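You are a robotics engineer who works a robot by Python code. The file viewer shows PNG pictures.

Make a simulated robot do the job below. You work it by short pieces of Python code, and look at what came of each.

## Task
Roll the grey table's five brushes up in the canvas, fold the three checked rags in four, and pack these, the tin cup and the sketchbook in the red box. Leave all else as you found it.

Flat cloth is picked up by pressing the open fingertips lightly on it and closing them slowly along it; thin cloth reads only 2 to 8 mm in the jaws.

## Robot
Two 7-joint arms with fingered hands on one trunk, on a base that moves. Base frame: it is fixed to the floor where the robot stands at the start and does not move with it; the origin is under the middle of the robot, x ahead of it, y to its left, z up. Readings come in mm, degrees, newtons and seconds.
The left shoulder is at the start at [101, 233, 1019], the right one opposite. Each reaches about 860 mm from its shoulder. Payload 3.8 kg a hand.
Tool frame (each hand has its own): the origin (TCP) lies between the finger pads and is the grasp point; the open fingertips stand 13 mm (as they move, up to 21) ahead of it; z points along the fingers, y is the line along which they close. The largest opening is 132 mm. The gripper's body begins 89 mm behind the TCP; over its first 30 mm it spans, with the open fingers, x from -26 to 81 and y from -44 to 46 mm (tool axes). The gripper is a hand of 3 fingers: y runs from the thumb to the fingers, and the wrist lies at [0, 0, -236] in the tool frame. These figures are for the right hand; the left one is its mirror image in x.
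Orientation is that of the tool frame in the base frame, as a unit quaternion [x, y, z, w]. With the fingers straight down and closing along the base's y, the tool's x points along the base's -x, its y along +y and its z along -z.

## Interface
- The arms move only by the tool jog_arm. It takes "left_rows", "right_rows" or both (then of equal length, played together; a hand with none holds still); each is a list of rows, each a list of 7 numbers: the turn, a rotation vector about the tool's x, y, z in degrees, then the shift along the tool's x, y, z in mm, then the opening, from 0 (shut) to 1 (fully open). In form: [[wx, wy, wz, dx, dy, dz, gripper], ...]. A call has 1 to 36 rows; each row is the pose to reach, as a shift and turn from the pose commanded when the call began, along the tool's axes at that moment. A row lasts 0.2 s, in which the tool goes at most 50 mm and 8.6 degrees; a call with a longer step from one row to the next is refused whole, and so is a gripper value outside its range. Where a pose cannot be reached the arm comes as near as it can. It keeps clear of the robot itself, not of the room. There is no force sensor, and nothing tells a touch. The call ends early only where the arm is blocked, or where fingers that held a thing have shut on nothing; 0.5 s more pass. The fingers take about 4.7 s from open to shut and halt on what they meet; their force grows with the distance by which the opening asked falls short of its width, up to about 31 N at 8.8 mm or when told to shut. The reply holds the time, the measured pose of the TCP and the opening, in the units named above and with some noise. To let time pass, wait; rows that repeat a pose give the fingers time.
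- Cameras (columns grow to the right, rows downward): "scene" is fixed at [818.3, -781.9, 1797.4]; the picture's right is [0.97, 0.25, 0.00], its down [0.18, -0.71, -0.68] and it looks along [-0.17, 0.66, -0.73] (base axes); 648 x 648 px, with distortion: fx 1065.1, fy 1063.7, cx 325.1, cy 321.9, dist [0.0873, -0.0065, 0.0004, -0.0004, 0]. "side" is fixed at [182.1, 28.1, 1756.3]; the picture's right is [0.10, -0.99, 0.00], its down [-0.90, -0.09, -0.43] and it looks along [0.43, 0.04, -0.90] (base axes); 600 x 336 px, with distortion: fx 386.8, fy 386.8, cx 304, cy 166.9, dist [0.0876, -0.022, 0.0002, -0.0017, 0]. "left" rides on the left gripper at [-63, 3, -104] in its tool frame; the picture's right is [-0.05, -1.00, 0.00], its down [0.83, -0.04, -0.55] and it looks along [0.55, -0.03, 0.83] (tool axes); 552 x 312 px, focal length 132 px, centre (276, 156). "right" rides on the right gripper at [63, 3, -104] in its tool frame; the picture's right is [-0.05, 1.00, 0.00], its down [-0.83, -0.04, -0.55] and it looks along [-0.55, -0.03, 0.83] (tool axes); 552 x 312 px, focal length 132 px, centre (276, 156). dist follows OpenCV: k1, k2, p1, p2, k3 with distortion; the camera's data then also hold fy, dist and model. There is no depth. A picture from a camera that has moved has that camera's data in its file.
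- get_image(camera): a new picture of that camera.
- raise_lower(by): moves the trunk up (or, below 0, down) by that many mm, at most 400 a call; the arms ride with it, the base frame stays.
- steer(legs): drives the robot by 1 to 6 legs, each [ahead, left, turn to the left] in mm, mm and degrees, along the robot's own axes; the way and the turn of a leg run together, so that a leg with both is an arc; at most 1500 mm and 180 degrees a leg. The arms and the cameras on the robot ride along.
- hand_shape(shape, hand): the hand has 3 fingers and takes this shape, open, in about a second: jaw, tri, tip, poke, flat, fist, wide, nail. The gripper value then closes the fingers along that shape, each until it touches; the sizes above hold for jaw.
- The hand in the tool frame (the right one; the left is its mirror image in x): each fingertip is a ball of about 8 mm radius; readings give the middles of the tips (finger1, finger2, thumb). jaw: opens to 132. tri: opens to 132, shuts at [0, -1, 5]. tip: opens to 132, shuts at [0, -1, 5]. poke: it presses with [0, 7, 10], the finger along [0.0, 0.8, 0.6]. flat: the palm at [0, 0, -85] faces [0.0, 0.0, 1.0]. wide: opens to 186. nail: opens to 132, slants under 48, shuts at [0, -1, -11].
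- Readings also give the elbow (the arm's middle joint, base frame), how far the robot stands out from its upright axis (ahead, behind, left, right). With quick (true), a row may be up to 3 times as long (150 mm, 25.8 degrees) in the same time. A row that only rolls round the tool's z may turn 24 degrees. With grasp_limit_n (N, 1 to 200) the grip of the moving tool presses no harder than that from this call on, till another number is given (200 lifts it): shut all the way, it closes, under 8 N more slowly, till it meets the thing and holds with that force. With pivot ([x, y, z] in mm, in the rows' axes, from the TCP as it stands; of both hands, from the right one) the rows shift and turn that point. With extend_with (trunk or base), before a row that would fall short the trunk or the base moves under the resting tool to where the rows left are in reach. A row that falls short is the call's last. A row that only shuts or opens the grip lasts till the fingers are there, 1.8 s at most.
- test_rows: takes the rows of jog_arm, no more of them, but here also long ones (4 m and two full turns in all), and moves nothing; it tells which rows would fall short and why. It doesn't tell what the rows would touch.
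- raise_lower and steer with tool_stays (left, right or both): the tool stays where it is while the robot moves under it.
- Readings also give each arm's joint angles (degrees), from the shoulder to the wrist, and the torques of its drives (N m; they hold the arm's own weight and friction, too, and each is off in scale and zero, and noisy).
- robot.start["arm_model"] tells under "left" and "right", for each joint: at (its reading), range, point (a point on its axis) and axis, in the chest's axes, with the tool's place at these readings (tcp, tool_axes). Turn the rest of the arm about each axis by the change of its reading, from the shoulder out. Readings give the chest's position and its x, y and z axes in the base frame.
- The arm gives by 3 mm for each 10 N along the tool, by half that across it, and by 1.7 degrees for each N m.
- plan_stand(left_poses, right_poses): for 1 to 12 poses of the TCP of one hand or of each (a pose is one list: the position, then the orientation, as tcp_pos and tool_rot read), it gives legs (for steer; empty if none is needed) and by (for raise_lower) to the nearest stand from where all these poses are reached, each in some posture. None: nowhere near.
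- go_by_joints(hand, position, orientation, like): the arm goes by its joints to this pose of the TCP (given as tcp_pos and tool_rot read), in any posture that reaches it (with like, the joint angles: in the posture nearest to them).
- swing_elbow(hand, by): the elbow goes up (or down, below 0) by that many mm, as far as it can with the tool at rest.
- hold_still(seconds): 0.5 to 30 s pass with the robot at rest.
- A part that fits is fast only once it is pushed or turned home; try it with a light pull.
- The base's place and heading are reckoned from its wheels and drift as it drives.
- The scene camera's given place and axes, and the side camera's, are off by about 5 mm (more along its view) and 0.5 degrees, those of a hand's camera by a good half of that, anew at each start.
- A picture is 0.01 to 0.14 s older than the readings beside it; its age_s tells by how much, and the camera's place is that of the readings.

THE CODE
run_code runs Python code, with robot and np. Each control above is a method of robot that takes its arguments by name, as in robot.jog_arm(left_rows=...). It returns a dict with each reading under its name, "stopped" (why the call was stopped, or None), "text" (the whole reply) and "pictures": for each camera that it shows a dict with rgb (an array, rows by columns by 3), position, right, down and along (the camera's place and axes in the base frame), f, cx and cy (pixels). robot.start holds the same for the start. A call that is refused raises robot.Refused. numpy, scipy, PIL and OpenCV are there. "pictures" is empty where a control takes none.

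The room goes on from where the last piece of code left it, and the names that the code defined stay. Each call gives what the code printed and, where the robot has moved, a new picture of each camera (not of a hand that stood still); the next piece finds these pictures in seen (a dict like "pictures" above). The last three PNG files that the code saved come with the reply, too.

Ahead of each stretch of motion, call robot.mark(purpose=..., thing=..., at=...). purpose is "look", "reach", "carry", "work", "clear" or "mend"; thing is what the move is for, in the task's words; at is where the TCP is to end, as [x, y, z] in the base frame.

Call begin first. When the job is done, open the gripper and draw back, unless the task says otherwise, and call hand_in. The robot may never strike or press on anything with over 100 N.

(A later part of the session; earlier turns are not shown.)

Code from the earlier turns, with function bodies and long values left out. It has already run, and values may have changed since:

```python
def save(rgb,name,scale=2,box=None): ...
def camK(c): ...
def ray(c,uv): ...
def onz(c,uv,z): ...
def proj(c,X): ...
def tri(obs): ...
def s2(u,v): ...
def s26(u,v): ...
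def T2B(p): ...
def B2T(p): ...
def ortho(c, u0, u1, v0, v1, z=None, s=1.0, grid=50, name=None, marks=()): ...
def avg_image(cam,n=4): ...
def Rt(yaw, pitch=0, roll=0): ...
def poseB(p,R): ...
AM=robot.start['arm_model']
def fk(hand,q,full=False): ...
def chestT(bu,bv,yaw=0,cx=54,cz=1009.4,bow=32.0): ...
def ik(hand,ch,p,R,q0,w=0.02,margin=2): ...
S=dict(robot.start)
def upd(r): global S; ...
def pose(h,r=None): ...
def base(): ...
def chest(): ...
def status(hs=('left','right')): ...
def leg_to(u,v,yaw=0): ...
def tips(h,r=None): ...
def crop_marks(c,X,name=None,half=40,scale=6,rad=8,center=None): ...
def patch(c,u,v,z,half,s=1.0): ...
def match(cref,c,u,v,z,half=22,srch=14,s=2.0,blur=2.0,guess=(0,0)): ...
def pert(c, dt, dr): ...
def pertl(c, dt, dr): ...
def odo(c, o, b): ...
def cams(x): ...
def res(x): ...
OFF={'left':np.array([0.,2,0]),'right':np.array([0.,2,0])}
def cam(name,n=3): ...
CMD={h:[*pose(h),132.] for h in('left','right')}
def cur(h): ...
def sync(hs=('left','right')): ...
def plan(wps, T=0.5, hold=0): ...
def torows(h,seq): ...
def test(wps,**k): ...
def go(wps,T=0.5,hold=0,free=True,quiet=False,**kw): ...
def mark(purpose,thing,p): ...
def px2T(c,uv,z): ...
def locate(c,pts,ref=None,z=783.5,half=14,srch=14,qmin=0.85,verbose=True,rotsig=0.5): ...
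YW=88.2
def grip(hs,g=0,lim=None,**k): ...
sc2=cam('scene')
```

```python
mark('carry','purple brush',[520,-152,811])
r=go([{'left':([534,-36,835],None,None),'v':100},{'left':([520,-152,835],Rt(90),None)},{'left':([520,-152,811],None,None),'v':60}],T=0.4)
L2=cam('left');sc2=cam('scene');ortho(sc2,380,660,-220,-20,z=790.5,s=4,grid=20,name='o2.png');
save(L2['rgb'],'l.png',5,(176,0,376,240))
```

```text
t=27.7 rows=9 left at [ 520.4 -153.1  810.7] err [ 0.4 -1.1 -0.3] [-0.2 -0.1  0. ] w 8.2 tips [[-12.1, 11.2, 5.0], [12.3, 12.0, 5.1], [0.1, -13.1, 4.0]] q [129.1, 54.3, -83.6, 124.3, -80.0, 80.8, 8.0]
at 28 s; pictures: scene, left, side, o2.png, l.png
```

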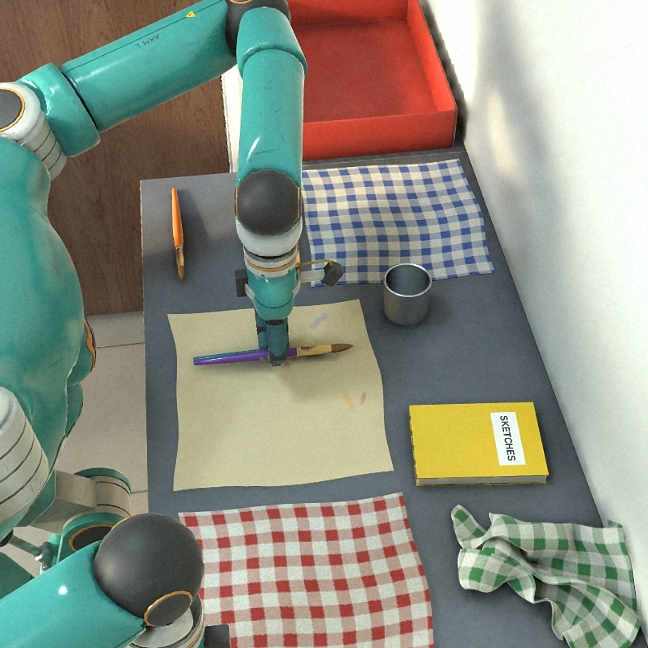

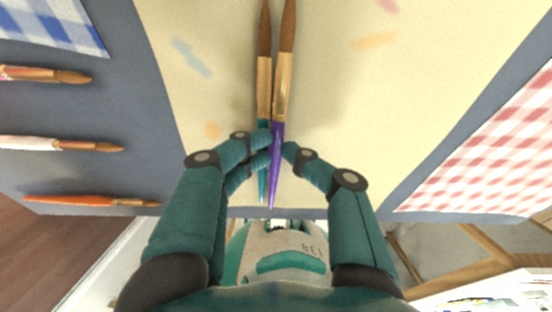

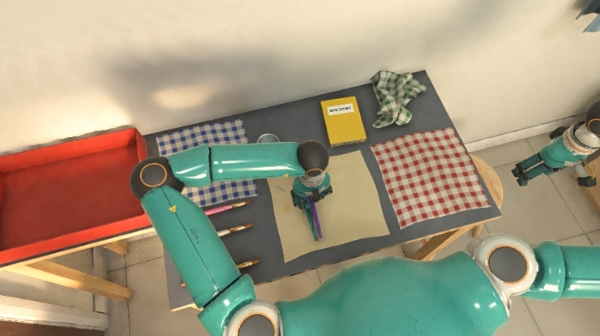

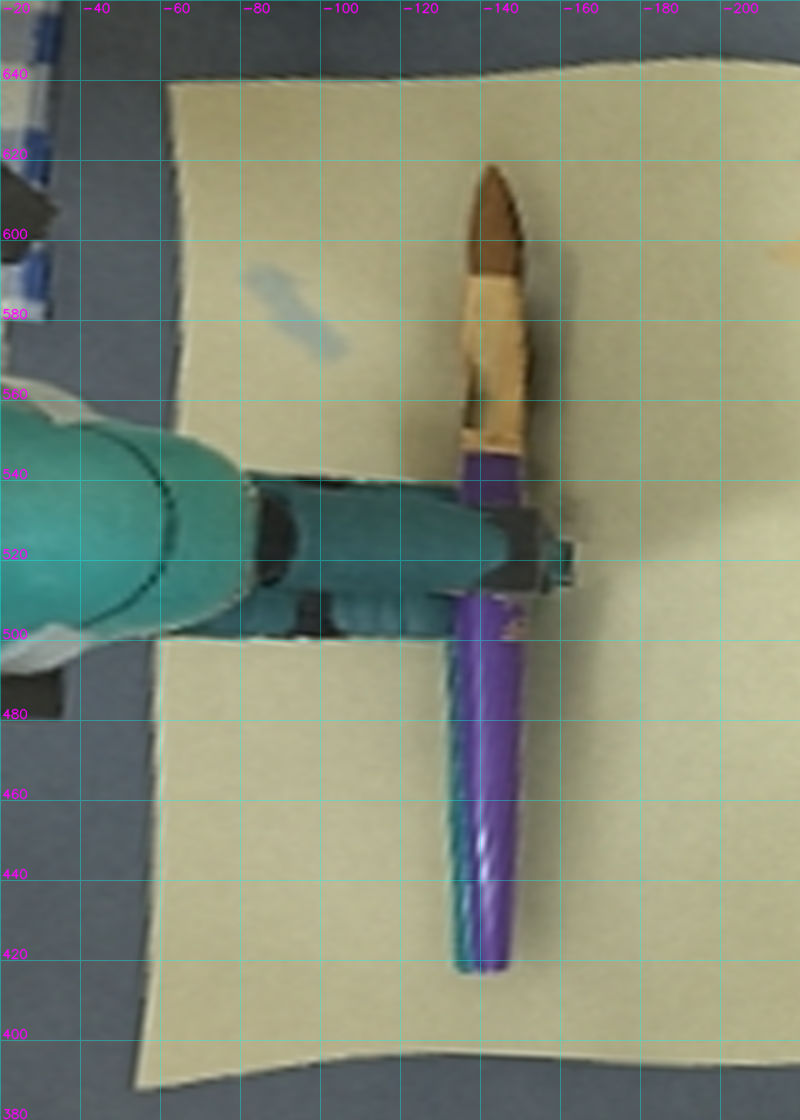

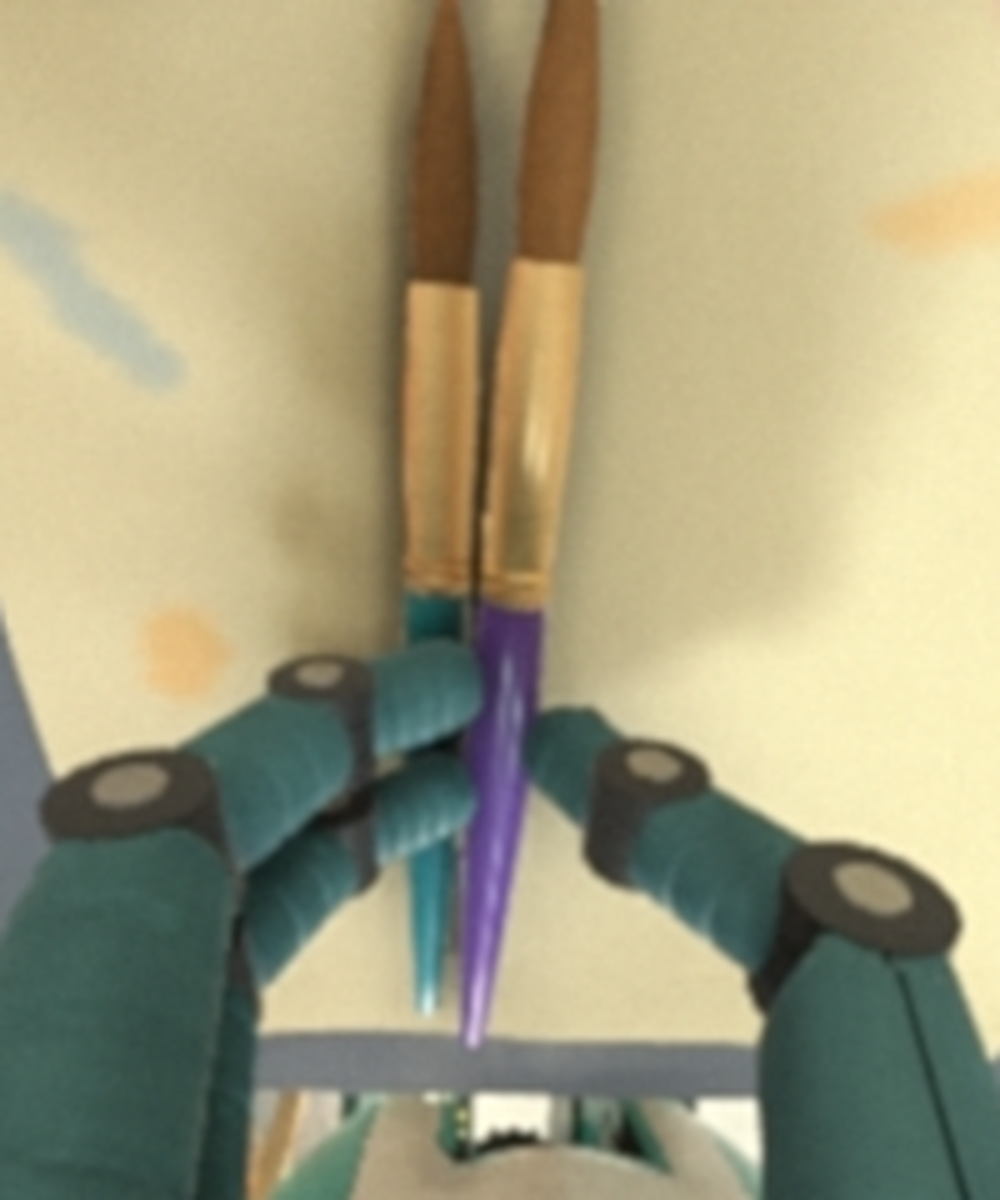

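```python
CMD['left'][2]=8.
mark('reach','pink brush',[568.5,91,812])
r=go([{'left':(None,None,20),'t':0.7},{'left':([520,-152,840],None,None),'v':120},{'left':([568.5,91,840],Rt(-1),None)},{'left':([568.5,91,812],None,None),'v':80}],T=0.4)
L2=cam('left');sc2=cam('scene')
ortho(L2,480,640,-20,200,z=788,s=4,grid=20,name='o1.png',marks=[[569,92.5]])
ortho(sc2,380,660,-220,-20,z=790.5,s=4,grid=20,name='o2.png');
```

```text
t=32.4 rows=20 left at [568.6  90.5 811.7] err [ 0.1 -0.5 -0.3] [-0.1  0.1  0.3] w 19.6 tips [[-12.0, 17.9, 5.3], [12.2, 17.6, 6.3], [0.8, -19.5, 4.1]] q [113.3, 95.9, -77.1, 124.9, -79.5, 83.2, -124.9]
at 32 s; pictures: scene, left, side, o1.png, o2.png
```

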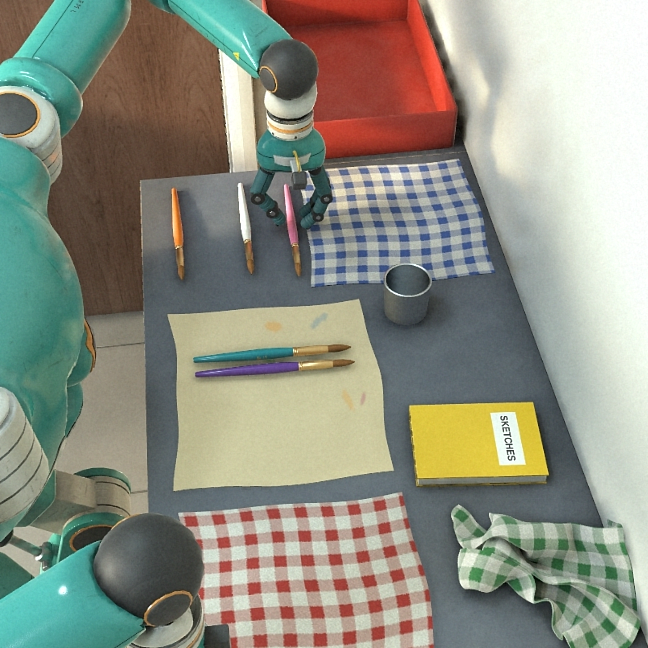

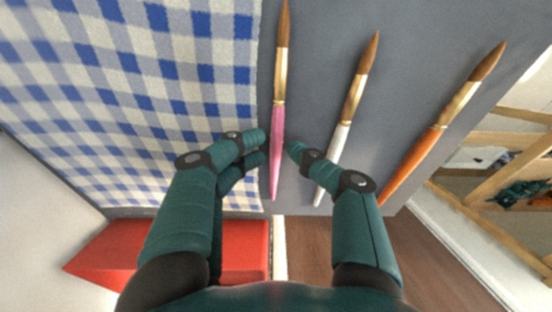

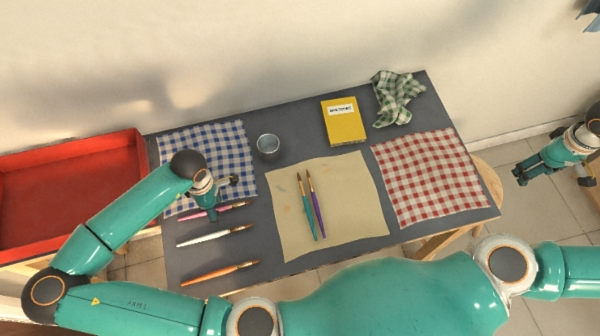

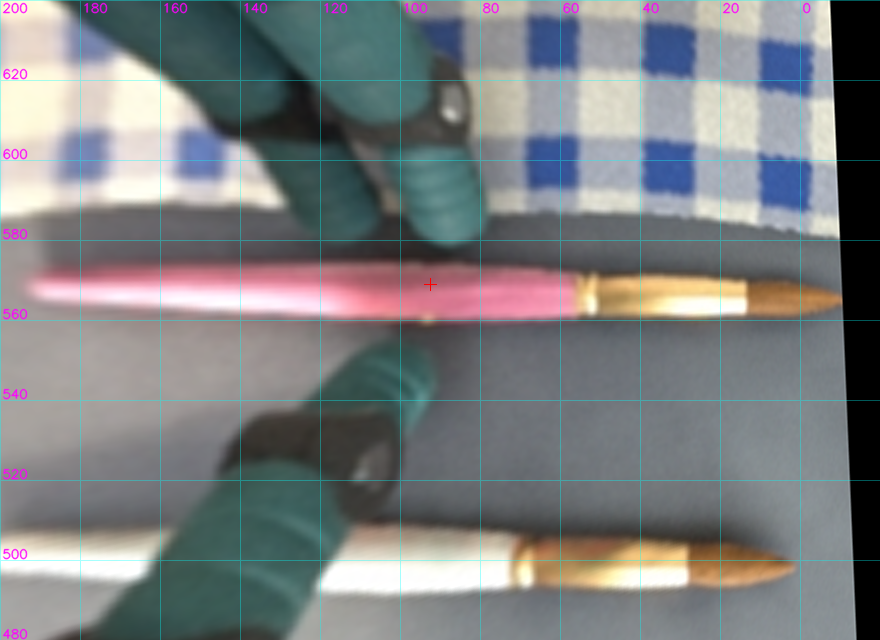

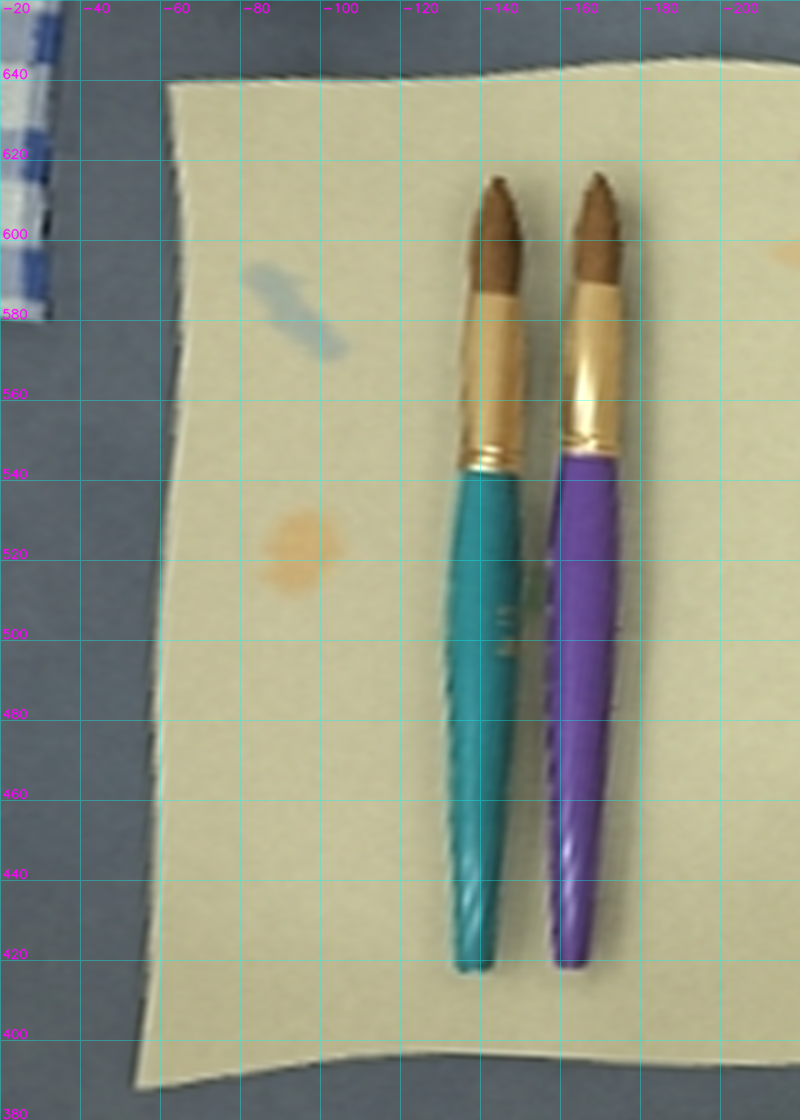

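```python
mark('reach','pink brush',[567,91,795])
r=go([{'left':([567,91,795],None,None),'v':45}],T=0.3,free=False)
r=grip('left',0,8)
save(cam('left')['rgb'],'l.png',5,(176,0,376,240))
```

```text
t=33.5 rows=4 left at [566.8  90.7 795.6] err [-0.2 -0.3  0.6] [-0.   0.1  0.2] w 19.6 tips [[-12.0, 17.9, 5.3], [12.2, 17.6, 6.3], [0.8, -19.5, 4.1]] q [111.3, 95.6, -77.8, 125.6, -81.5, 81.2, -124.4]
t=34.8 rows=1 left at [566.9  91.  796.1] err [-0.1  0.   1.1] [-0.   0.1  0.2] w 6.3 tips [[-11.7, 11.1, 4.4], [11.9, 10.9, 4.5], [-0.5, -11.5, 3.5]] q [111.3, 95.6, -77.8, 125.6, -81.5, 81.2, -124.4]
at 35 s; pictures: scene, left, side, l.png
```

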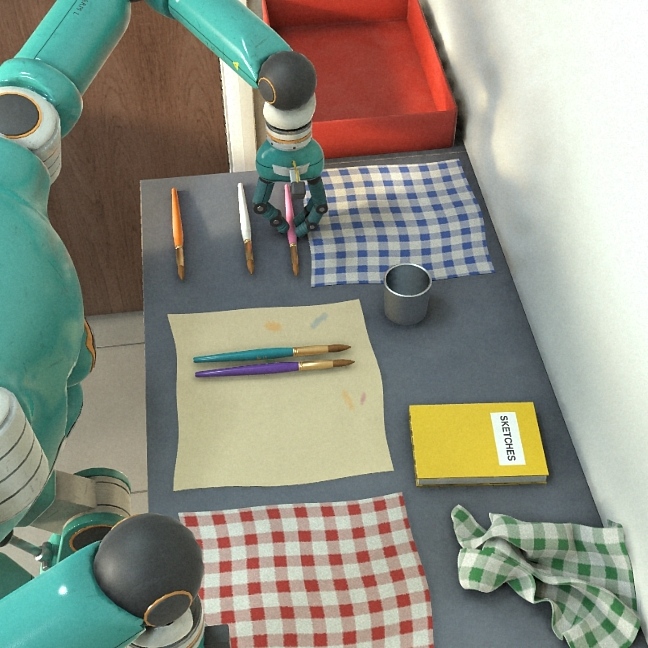

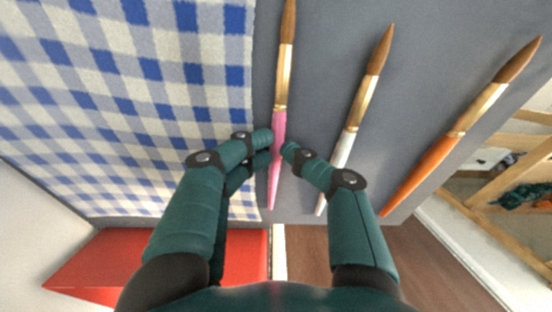

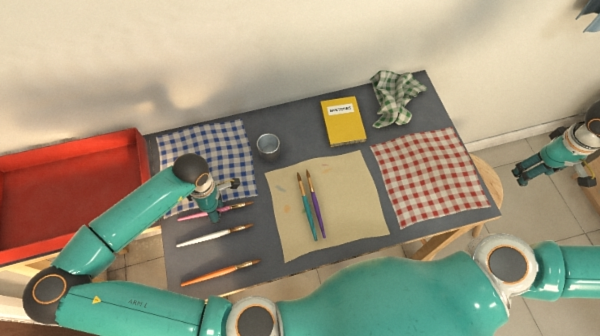

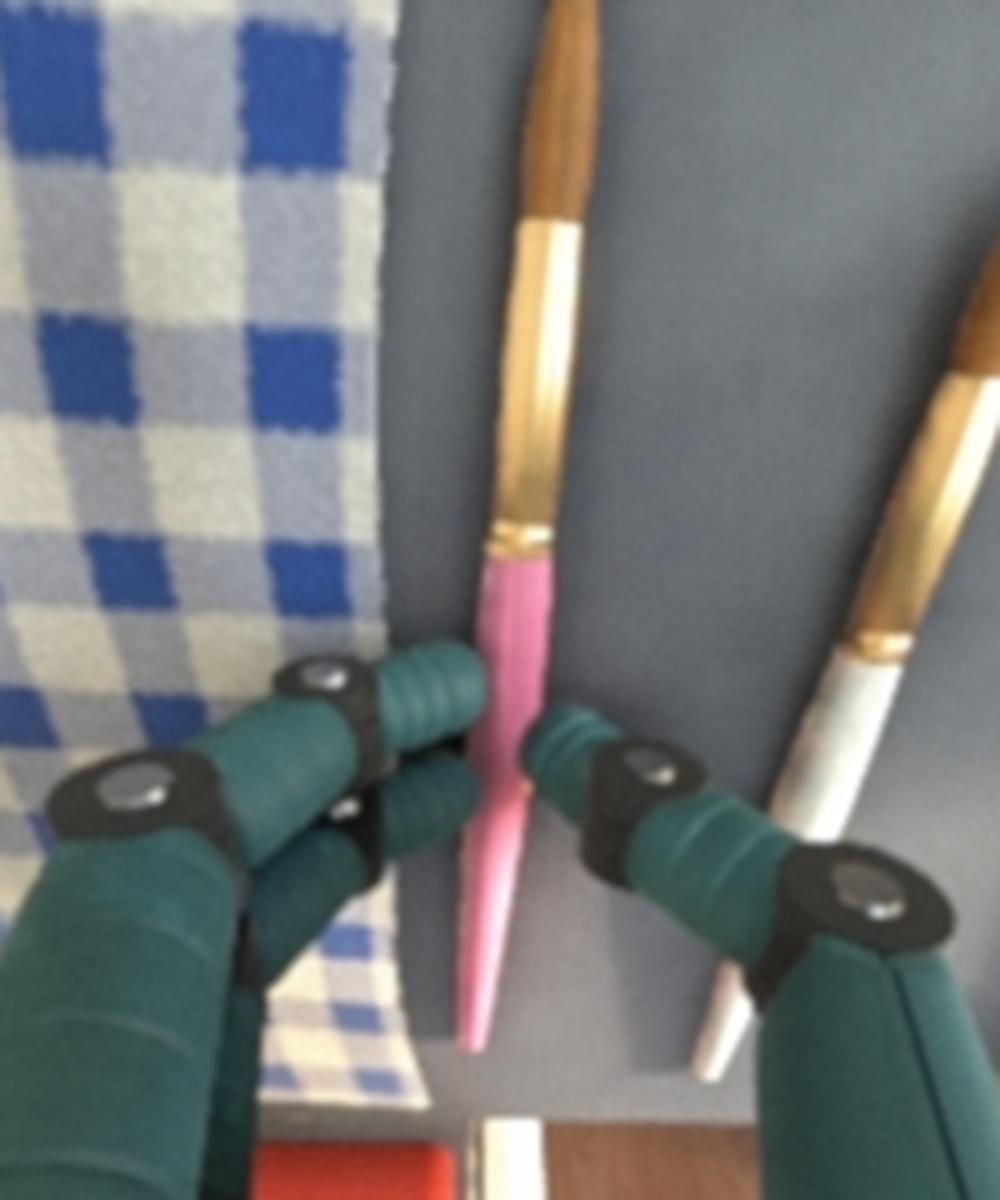

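```python
mark('carry','pink brush',[519,-151,811])
r=go([{'left':([567,91,808],None,None),'v':40},{'left':([564,85,835],None,None),'v':100},{'left':([519,-151,835],Rt(90),None)},{'left':([519,-151,811],None,None),'v':60}],T=0.4)
L2=cam('left')
save(L2['rgb'],'l.png',5,(176,0,376,240))
```

```text
STOPPED: stopped in row 18 (left hand): the held thing left the tool; the commanded pose is now the measured one
t: 38.7
left_tcp_pos: [540.3, 58.7, 813.9]
left_tool_rot: [-0.191, 0.982, 0.001, 0.0]
left_grip_width: 0.0
left_shape: jaw
left_fingertips: [[-11.5, 4.3, 5.5], [13.0, 4.5, 5.1], [0.2, -5.6, 3.9]]
left_joint angles: [128.8, 54.4, -82.8, 124.5, -79.8, 81.7, 8.2]
left_joint torques: [14.23, 4.5, 7.52, -1.24, -0.21, -0.03, -0.12]
left_elbow: [441.2, 338.1, 1088.9]
right_tcp_pos: [614.0, -451.7, 929.2]
right_tool_rot: [-0.187, 0.982, 0.0, 0.001]
right_grip_width: 50.0
right_shape: jaw
right_fingertips: [[11.8, 31.6, 5.0], [-12.7, 32.3, 4.3], [-0.3, -34.5, 3.1]]
right_joint angles: [131.6, 140.3, -76.9, 130.4, 114.7, -105.5, -68.3]
right_joint torques: [-0.44, -1.43, 5.37, -2.01, 0.06, 0.02, 0.01]
right_elbow: [388.9, -626.0, 1073.9]
left joints allow a turn about the tool's z of: [180.0, -180.0]
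trunk travel left (down, up): [-307.0, 174.0]
robot x, y, heading: [200.7, -124.7, 21.6]
stands out: [470.0, 290.0, 400.0, 610.0]
chest position: [247.9, -107.9, 1008.6]
chest axes: [[0.7896, 0.3075, -0.531], [-0.3629, 0.9318, 0.0], [0.4949, 0.1927, 0.8473]]
stopped in row 18 (left hand): the held thing left the tool; the commanded pose is now the measured one
t=38.7 rows=18 left at [ 519.1 -151.5  810.9] err [0. 0. 0.] [0. 0. 0.] w 0.0 tips [[-11.5, 4.3, 5.5], [13.0, 4.5, 5.1], [0.2, -5.6, 3.9]] q [128.8, 54.4, -82.8, 124.5, -79.8, 81.7, 8.2]
at 39 s; pictures: scene, left, side, l.png
```

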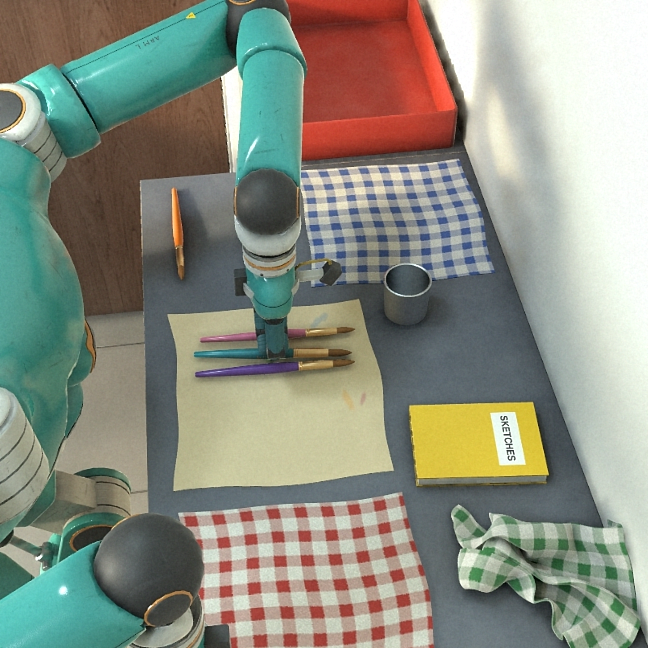

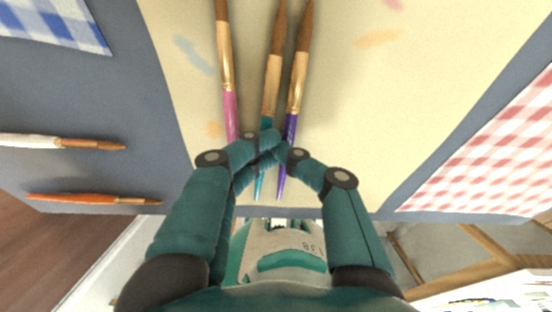

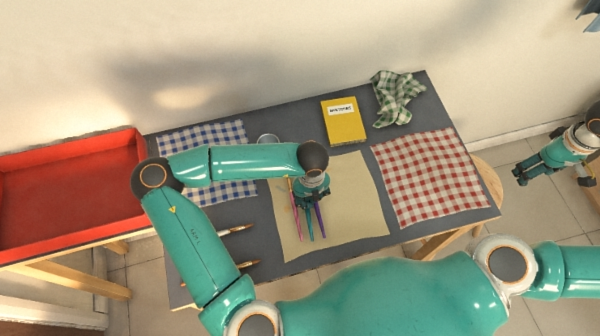

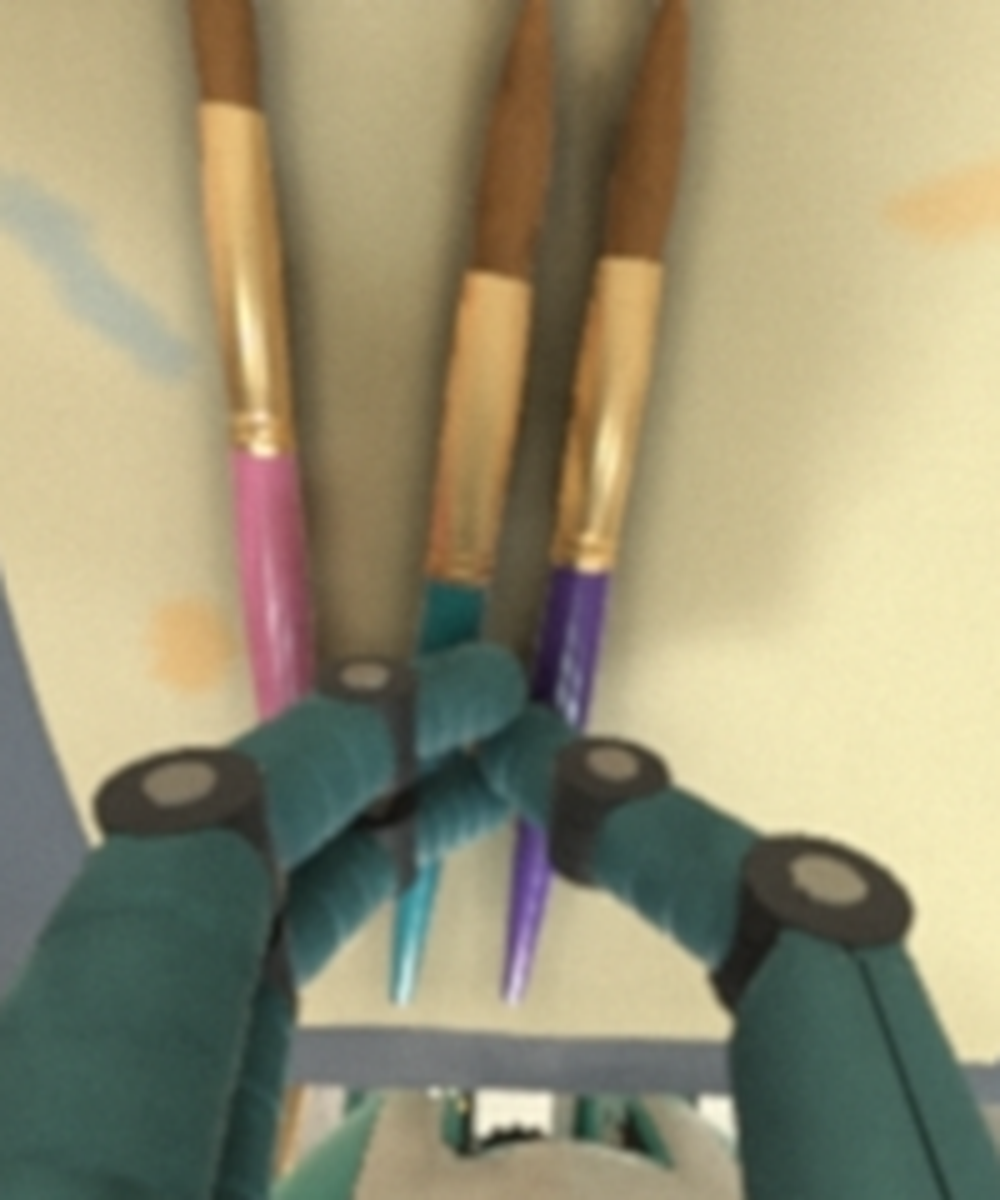

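```python
CMD['left'][2]=0.
mark('reach','white brush',[502,103,812])
w=[{'left':([519,-145,840],None,8),'v':120},{'left':([502,103,840],Rt(0),26)},{'left':([502,103,812],None,None),'v':80}]
test(w)
r=go(w,T=0.4)
L2=cam('left');sc2=cam('scene')
ortho(L2,420,580,-20,220,z=788,s=4,grid=20,name='o1.png',marks=[[504.2,104.3]])
ortho(sc2,380,660,-220,-20,z=790.5,s=4,grid=20,name='o2.png');
```

```text
17 rows: every row is in reach
left fingertips at the last pose, as now bent (base frame): [[437.0, 278.0, 810.0], [428.0, 301.0, 810.0], [424.0, 286.0, 812.0]]
t=42.3 rows=16 left at [501.9 103.1 811.9] err [-0.1  0.1 -0.1] [-0.1  0.2  0. ] w 27.0 tips [[-11.9, 21.4, 5.6], [12.0, 21.6, 5.0], [0.3, -21.9, 3.6]] q [109.7, 106.6, -73.8, 138.1, -78.3, 81.0, -121.8]
at 42 s; pictures: scene, left, side, o1.png, o2.png
```

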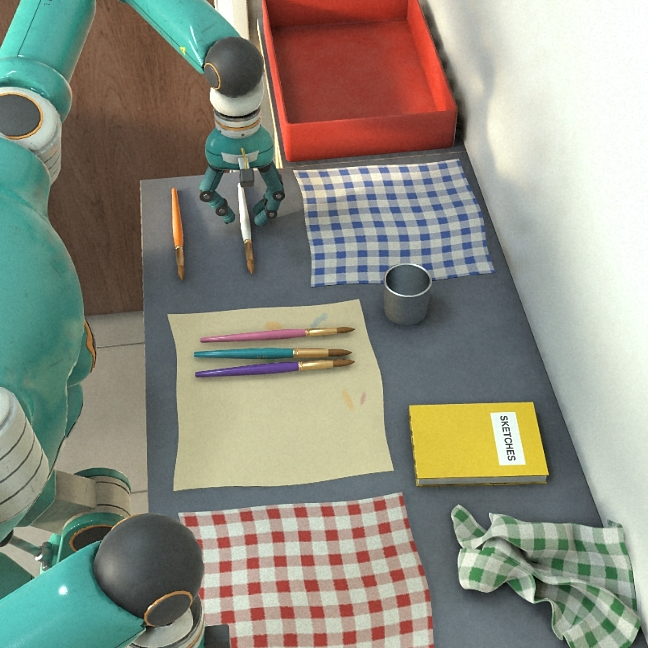

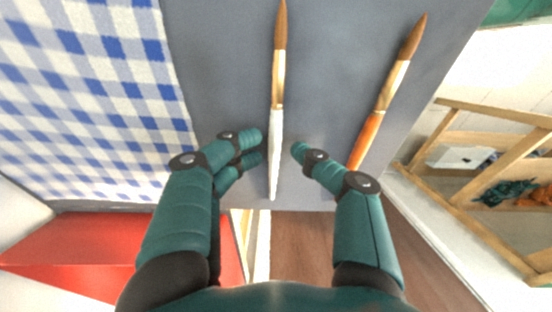

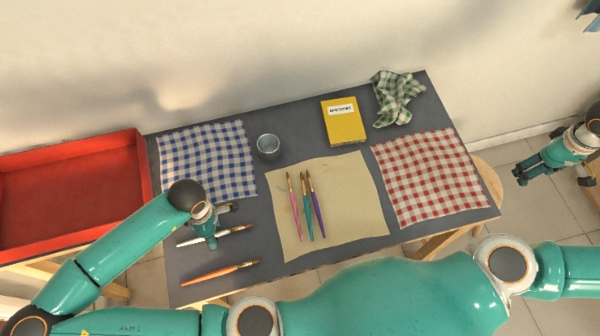

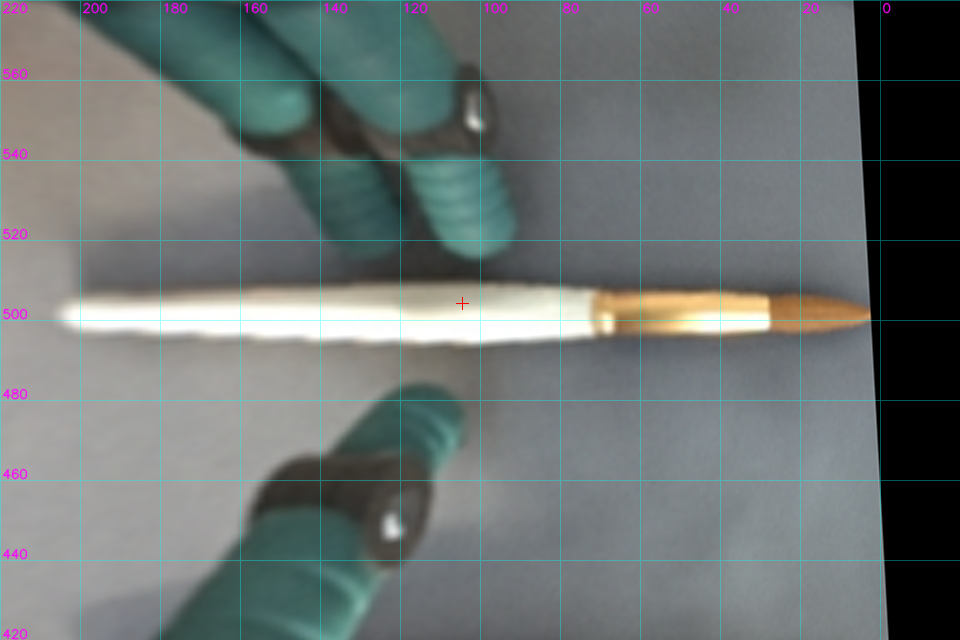

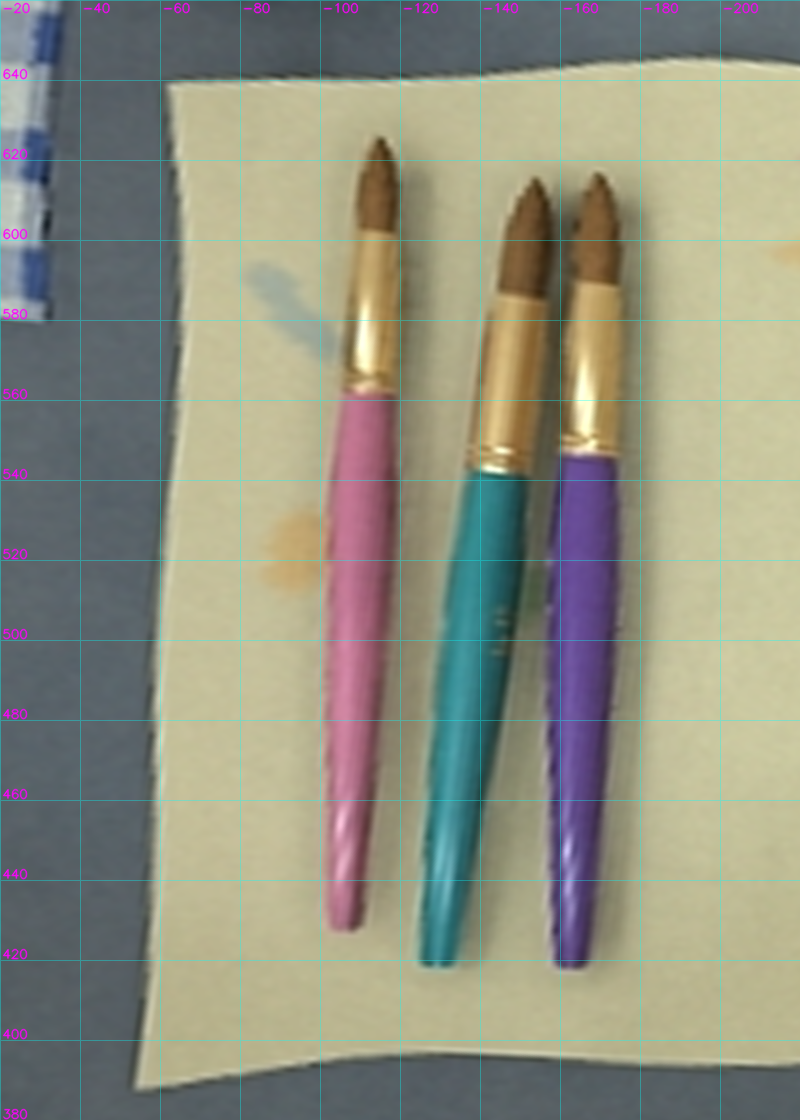

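```python
mark('reach','white brush',[502,103,794])
r=go([{'left':([502,103,793.5],None,24),'v':45}],T=0.3,free=False)
r=grip('left',0,6)
save(cam('left')['rgb'],'l.png',5,(176,0,376,240))
```

```text
t=43.5 rows=4 left at [502.1 103.4 793.7] err [0.1 0.4 0.2] [-0.  0.  0.] w 22.2 tips [[-11.8, 18.1, 5.1], [12.0, 18.0, 4.4], [0.6, -17.2, 3.0]] q [107.2, 105.9, -75.0, 138.5, -81.4, 78.6, -121.1]
t=44.9 rows=1 left at [502.2 103.3 794.6] err [0.2 0.3 1.1] [-0.  0.  0.] w 5.5 tips [[-12.6, 12.5, 6.3], [12.1, 13.0, 4.5], [0.1, -11.7, 5.4]] q [107.3, 105.9, -74.9, 138.4, -81.2, 78.7, -121.2]
at 45 s; pictures: scene, left, side, l.png
```

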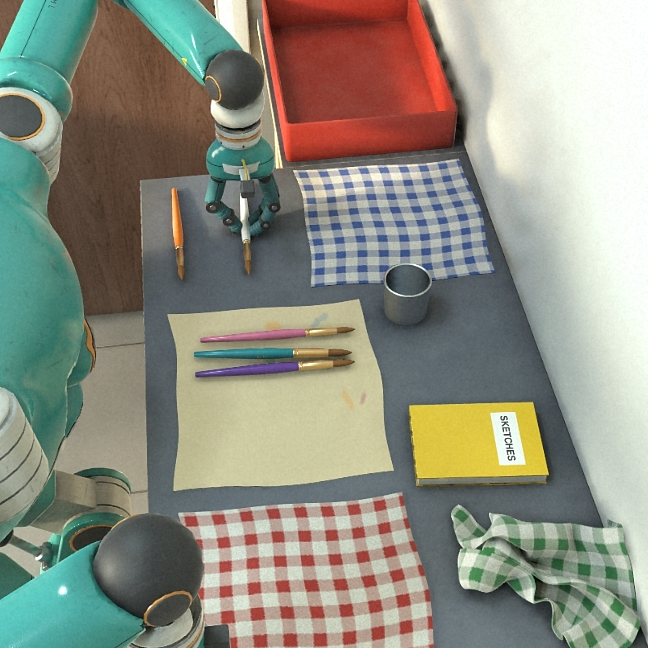

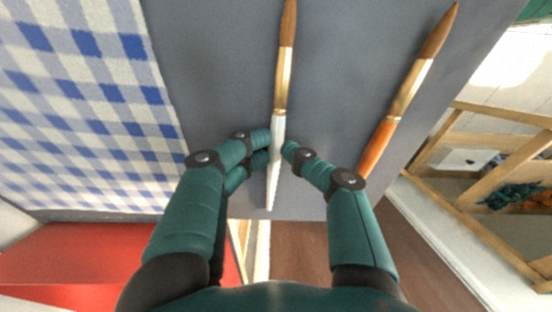

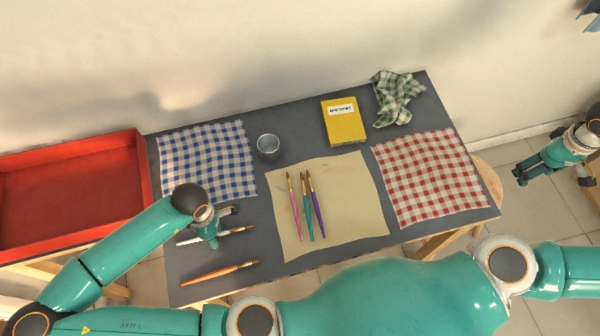

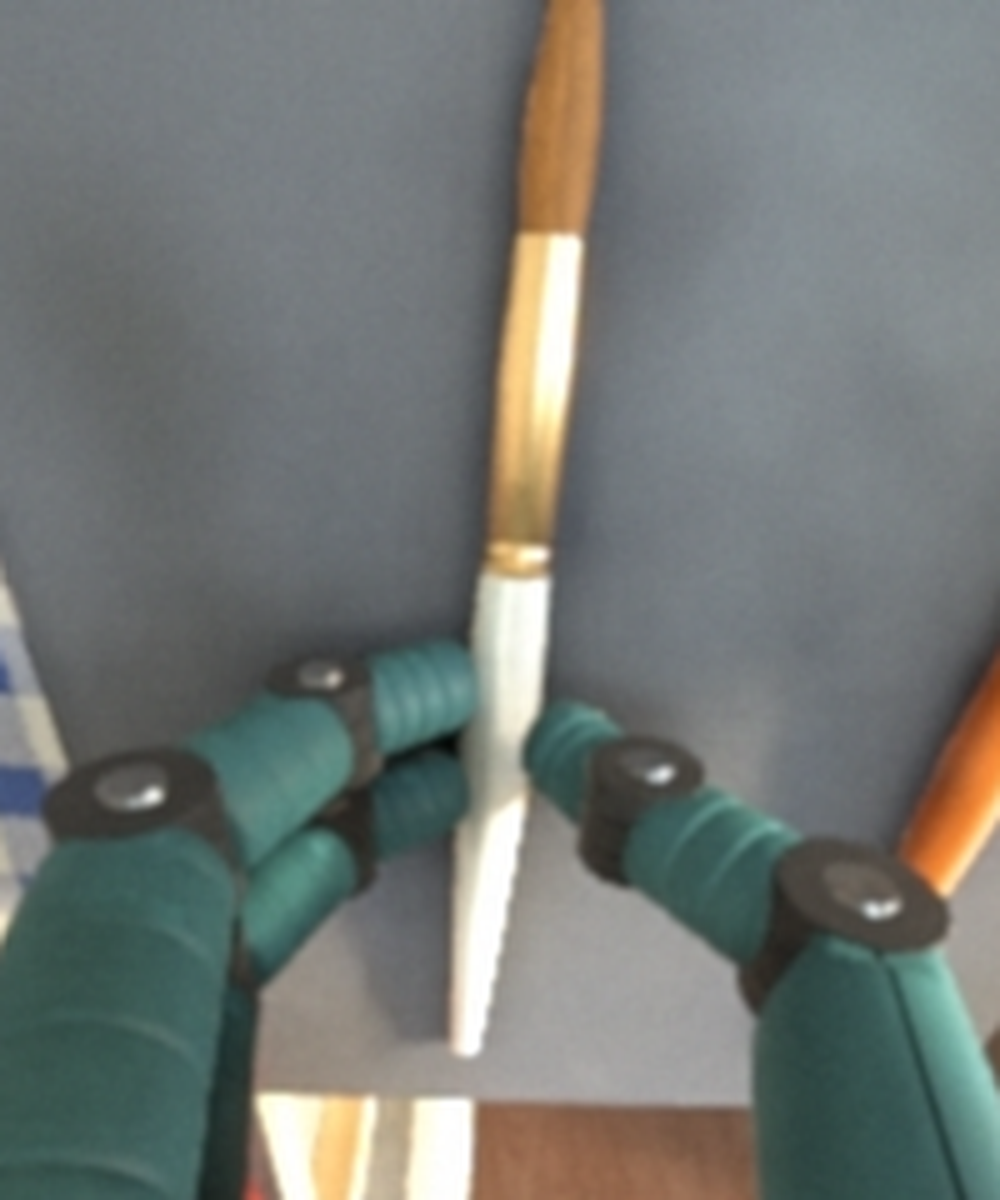

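```python
mark('carry','white brush',[519,-151,811])
r=go([{'left':([502,103,808],None,None),'v':50},{'left':([503,95,828],None,None),'v':100},{'left':([519,-151,828],Rt(89),None)},{'left':([519,-151,811],None,None),'v':60}],T=0.4)
L2=cam('left')
save(L2['rgb'],'l.png',5,(176,0,376,240))
```

```text
t=48.9 rows=17 left at [ 519.3 -151.2  810.7] err [ 0.3 -0.2 -0.3] [-0.  -0.1  0.1] w 5.3 tips [[-12.6, 12.5, 6.3], [12.1, 13.0, 4.5], [0.1, -11.7, 5.4]] q [128.1, 54.5, -81.9, 124.7, -80.2, 82.4, 7.5]
at 49 s; pictures: scene, left, side, l.png
```

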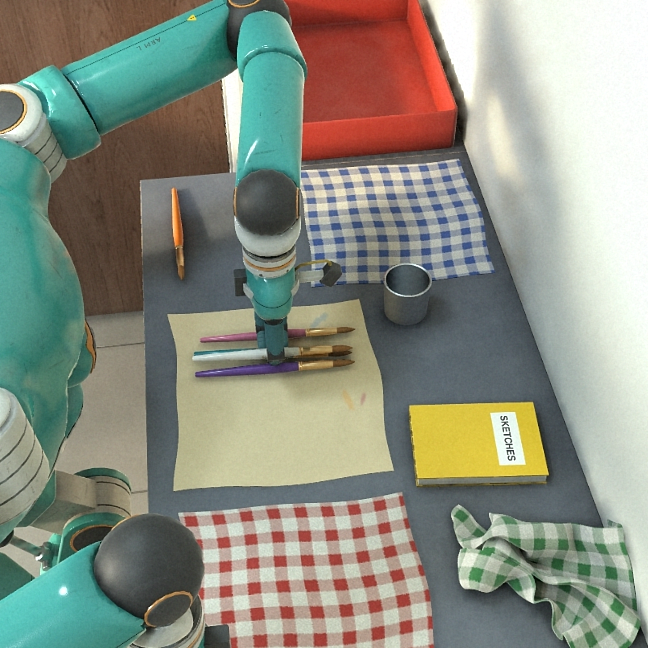

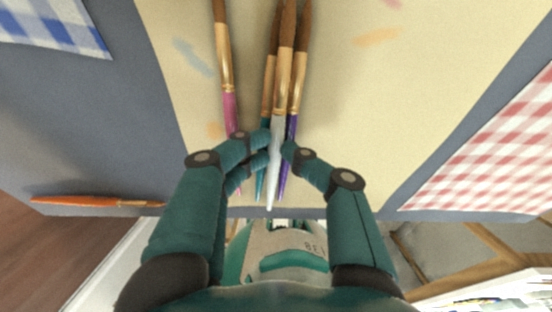

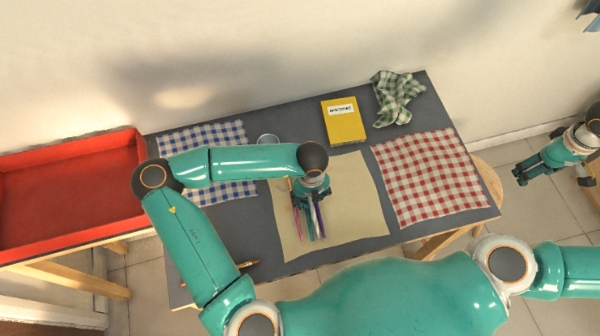

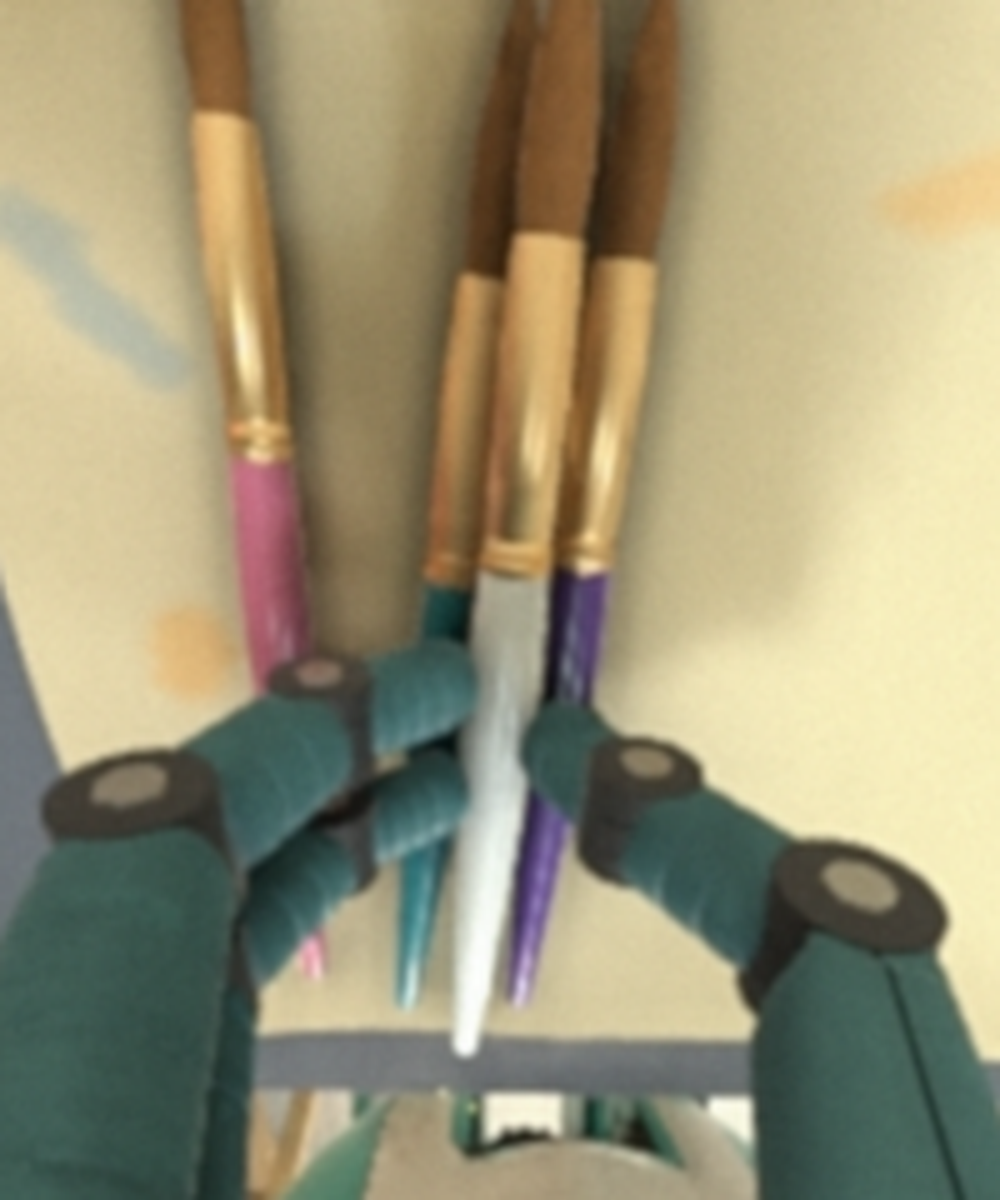

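```python
CMD['left'][2]=6.
mark('clear','white brush',[519,-151,925])
r=go([{'left':(None,None,22),'t':0.7},{'left':([519,-151,822],None,26),'v':60}],T=0.2,quiet=True)
r=upd(robot.raise_lower(by=100));sync();status()
sc2=cam('scene');ortho(sc2,380,660,-220,-20,z=790.5,s=4,grid=20,name='o2.png');
ch=chest();print('shoulder',ch[0]+ch[1]@np.array(AM['left']['point'][1]))
print(ik('left',ch,[409,107,797],Rt(0),np.array(S['left_joint angles'])))
```

```text
t 52.9 base [ 139.4 -190.8   -0.4] chest [ 166.5 -192.5 1109.3] bow 22.8 [-407.0, 74.0]
left [ 523.3 -147.1  923.7] y [0.02, 1.0, 0.0] z [0.0, 0.0, -1.0] w 24.1 q [104.5, 48.0, -63.8, 119.6, -85.7, 96.9, 4.4] tips [[-11.9, 20.1, 5.4], [12.4, 21.0, 6.8], [0.1, -22.2, 3.5]]
right [ 400.4 -648.8 1028.1] y [0.01, 1.0, 0.0] z [0.0, 0.0, -1.0] w 50.0 q [87.0, 140.1, -58.2, 127.1, 122.4, -86.3, -76.3] tips [[11.8, 31.6, 5.0], [-12.7, 32.3, 4.3], [-0.3, -34.5, 3.1]]
shoulder [ 214.1   39.5 1126.6]
(array([  19. ,   63.1,   -0.4,  142. , -107.7,  109.7, -125. ]), np.float64(9.800340218802537), np.float64(4.368657005496524), array([242.8, 330.2, 945.5]))
at 53 s; pictures: scene, right, left, side, o2.png
```

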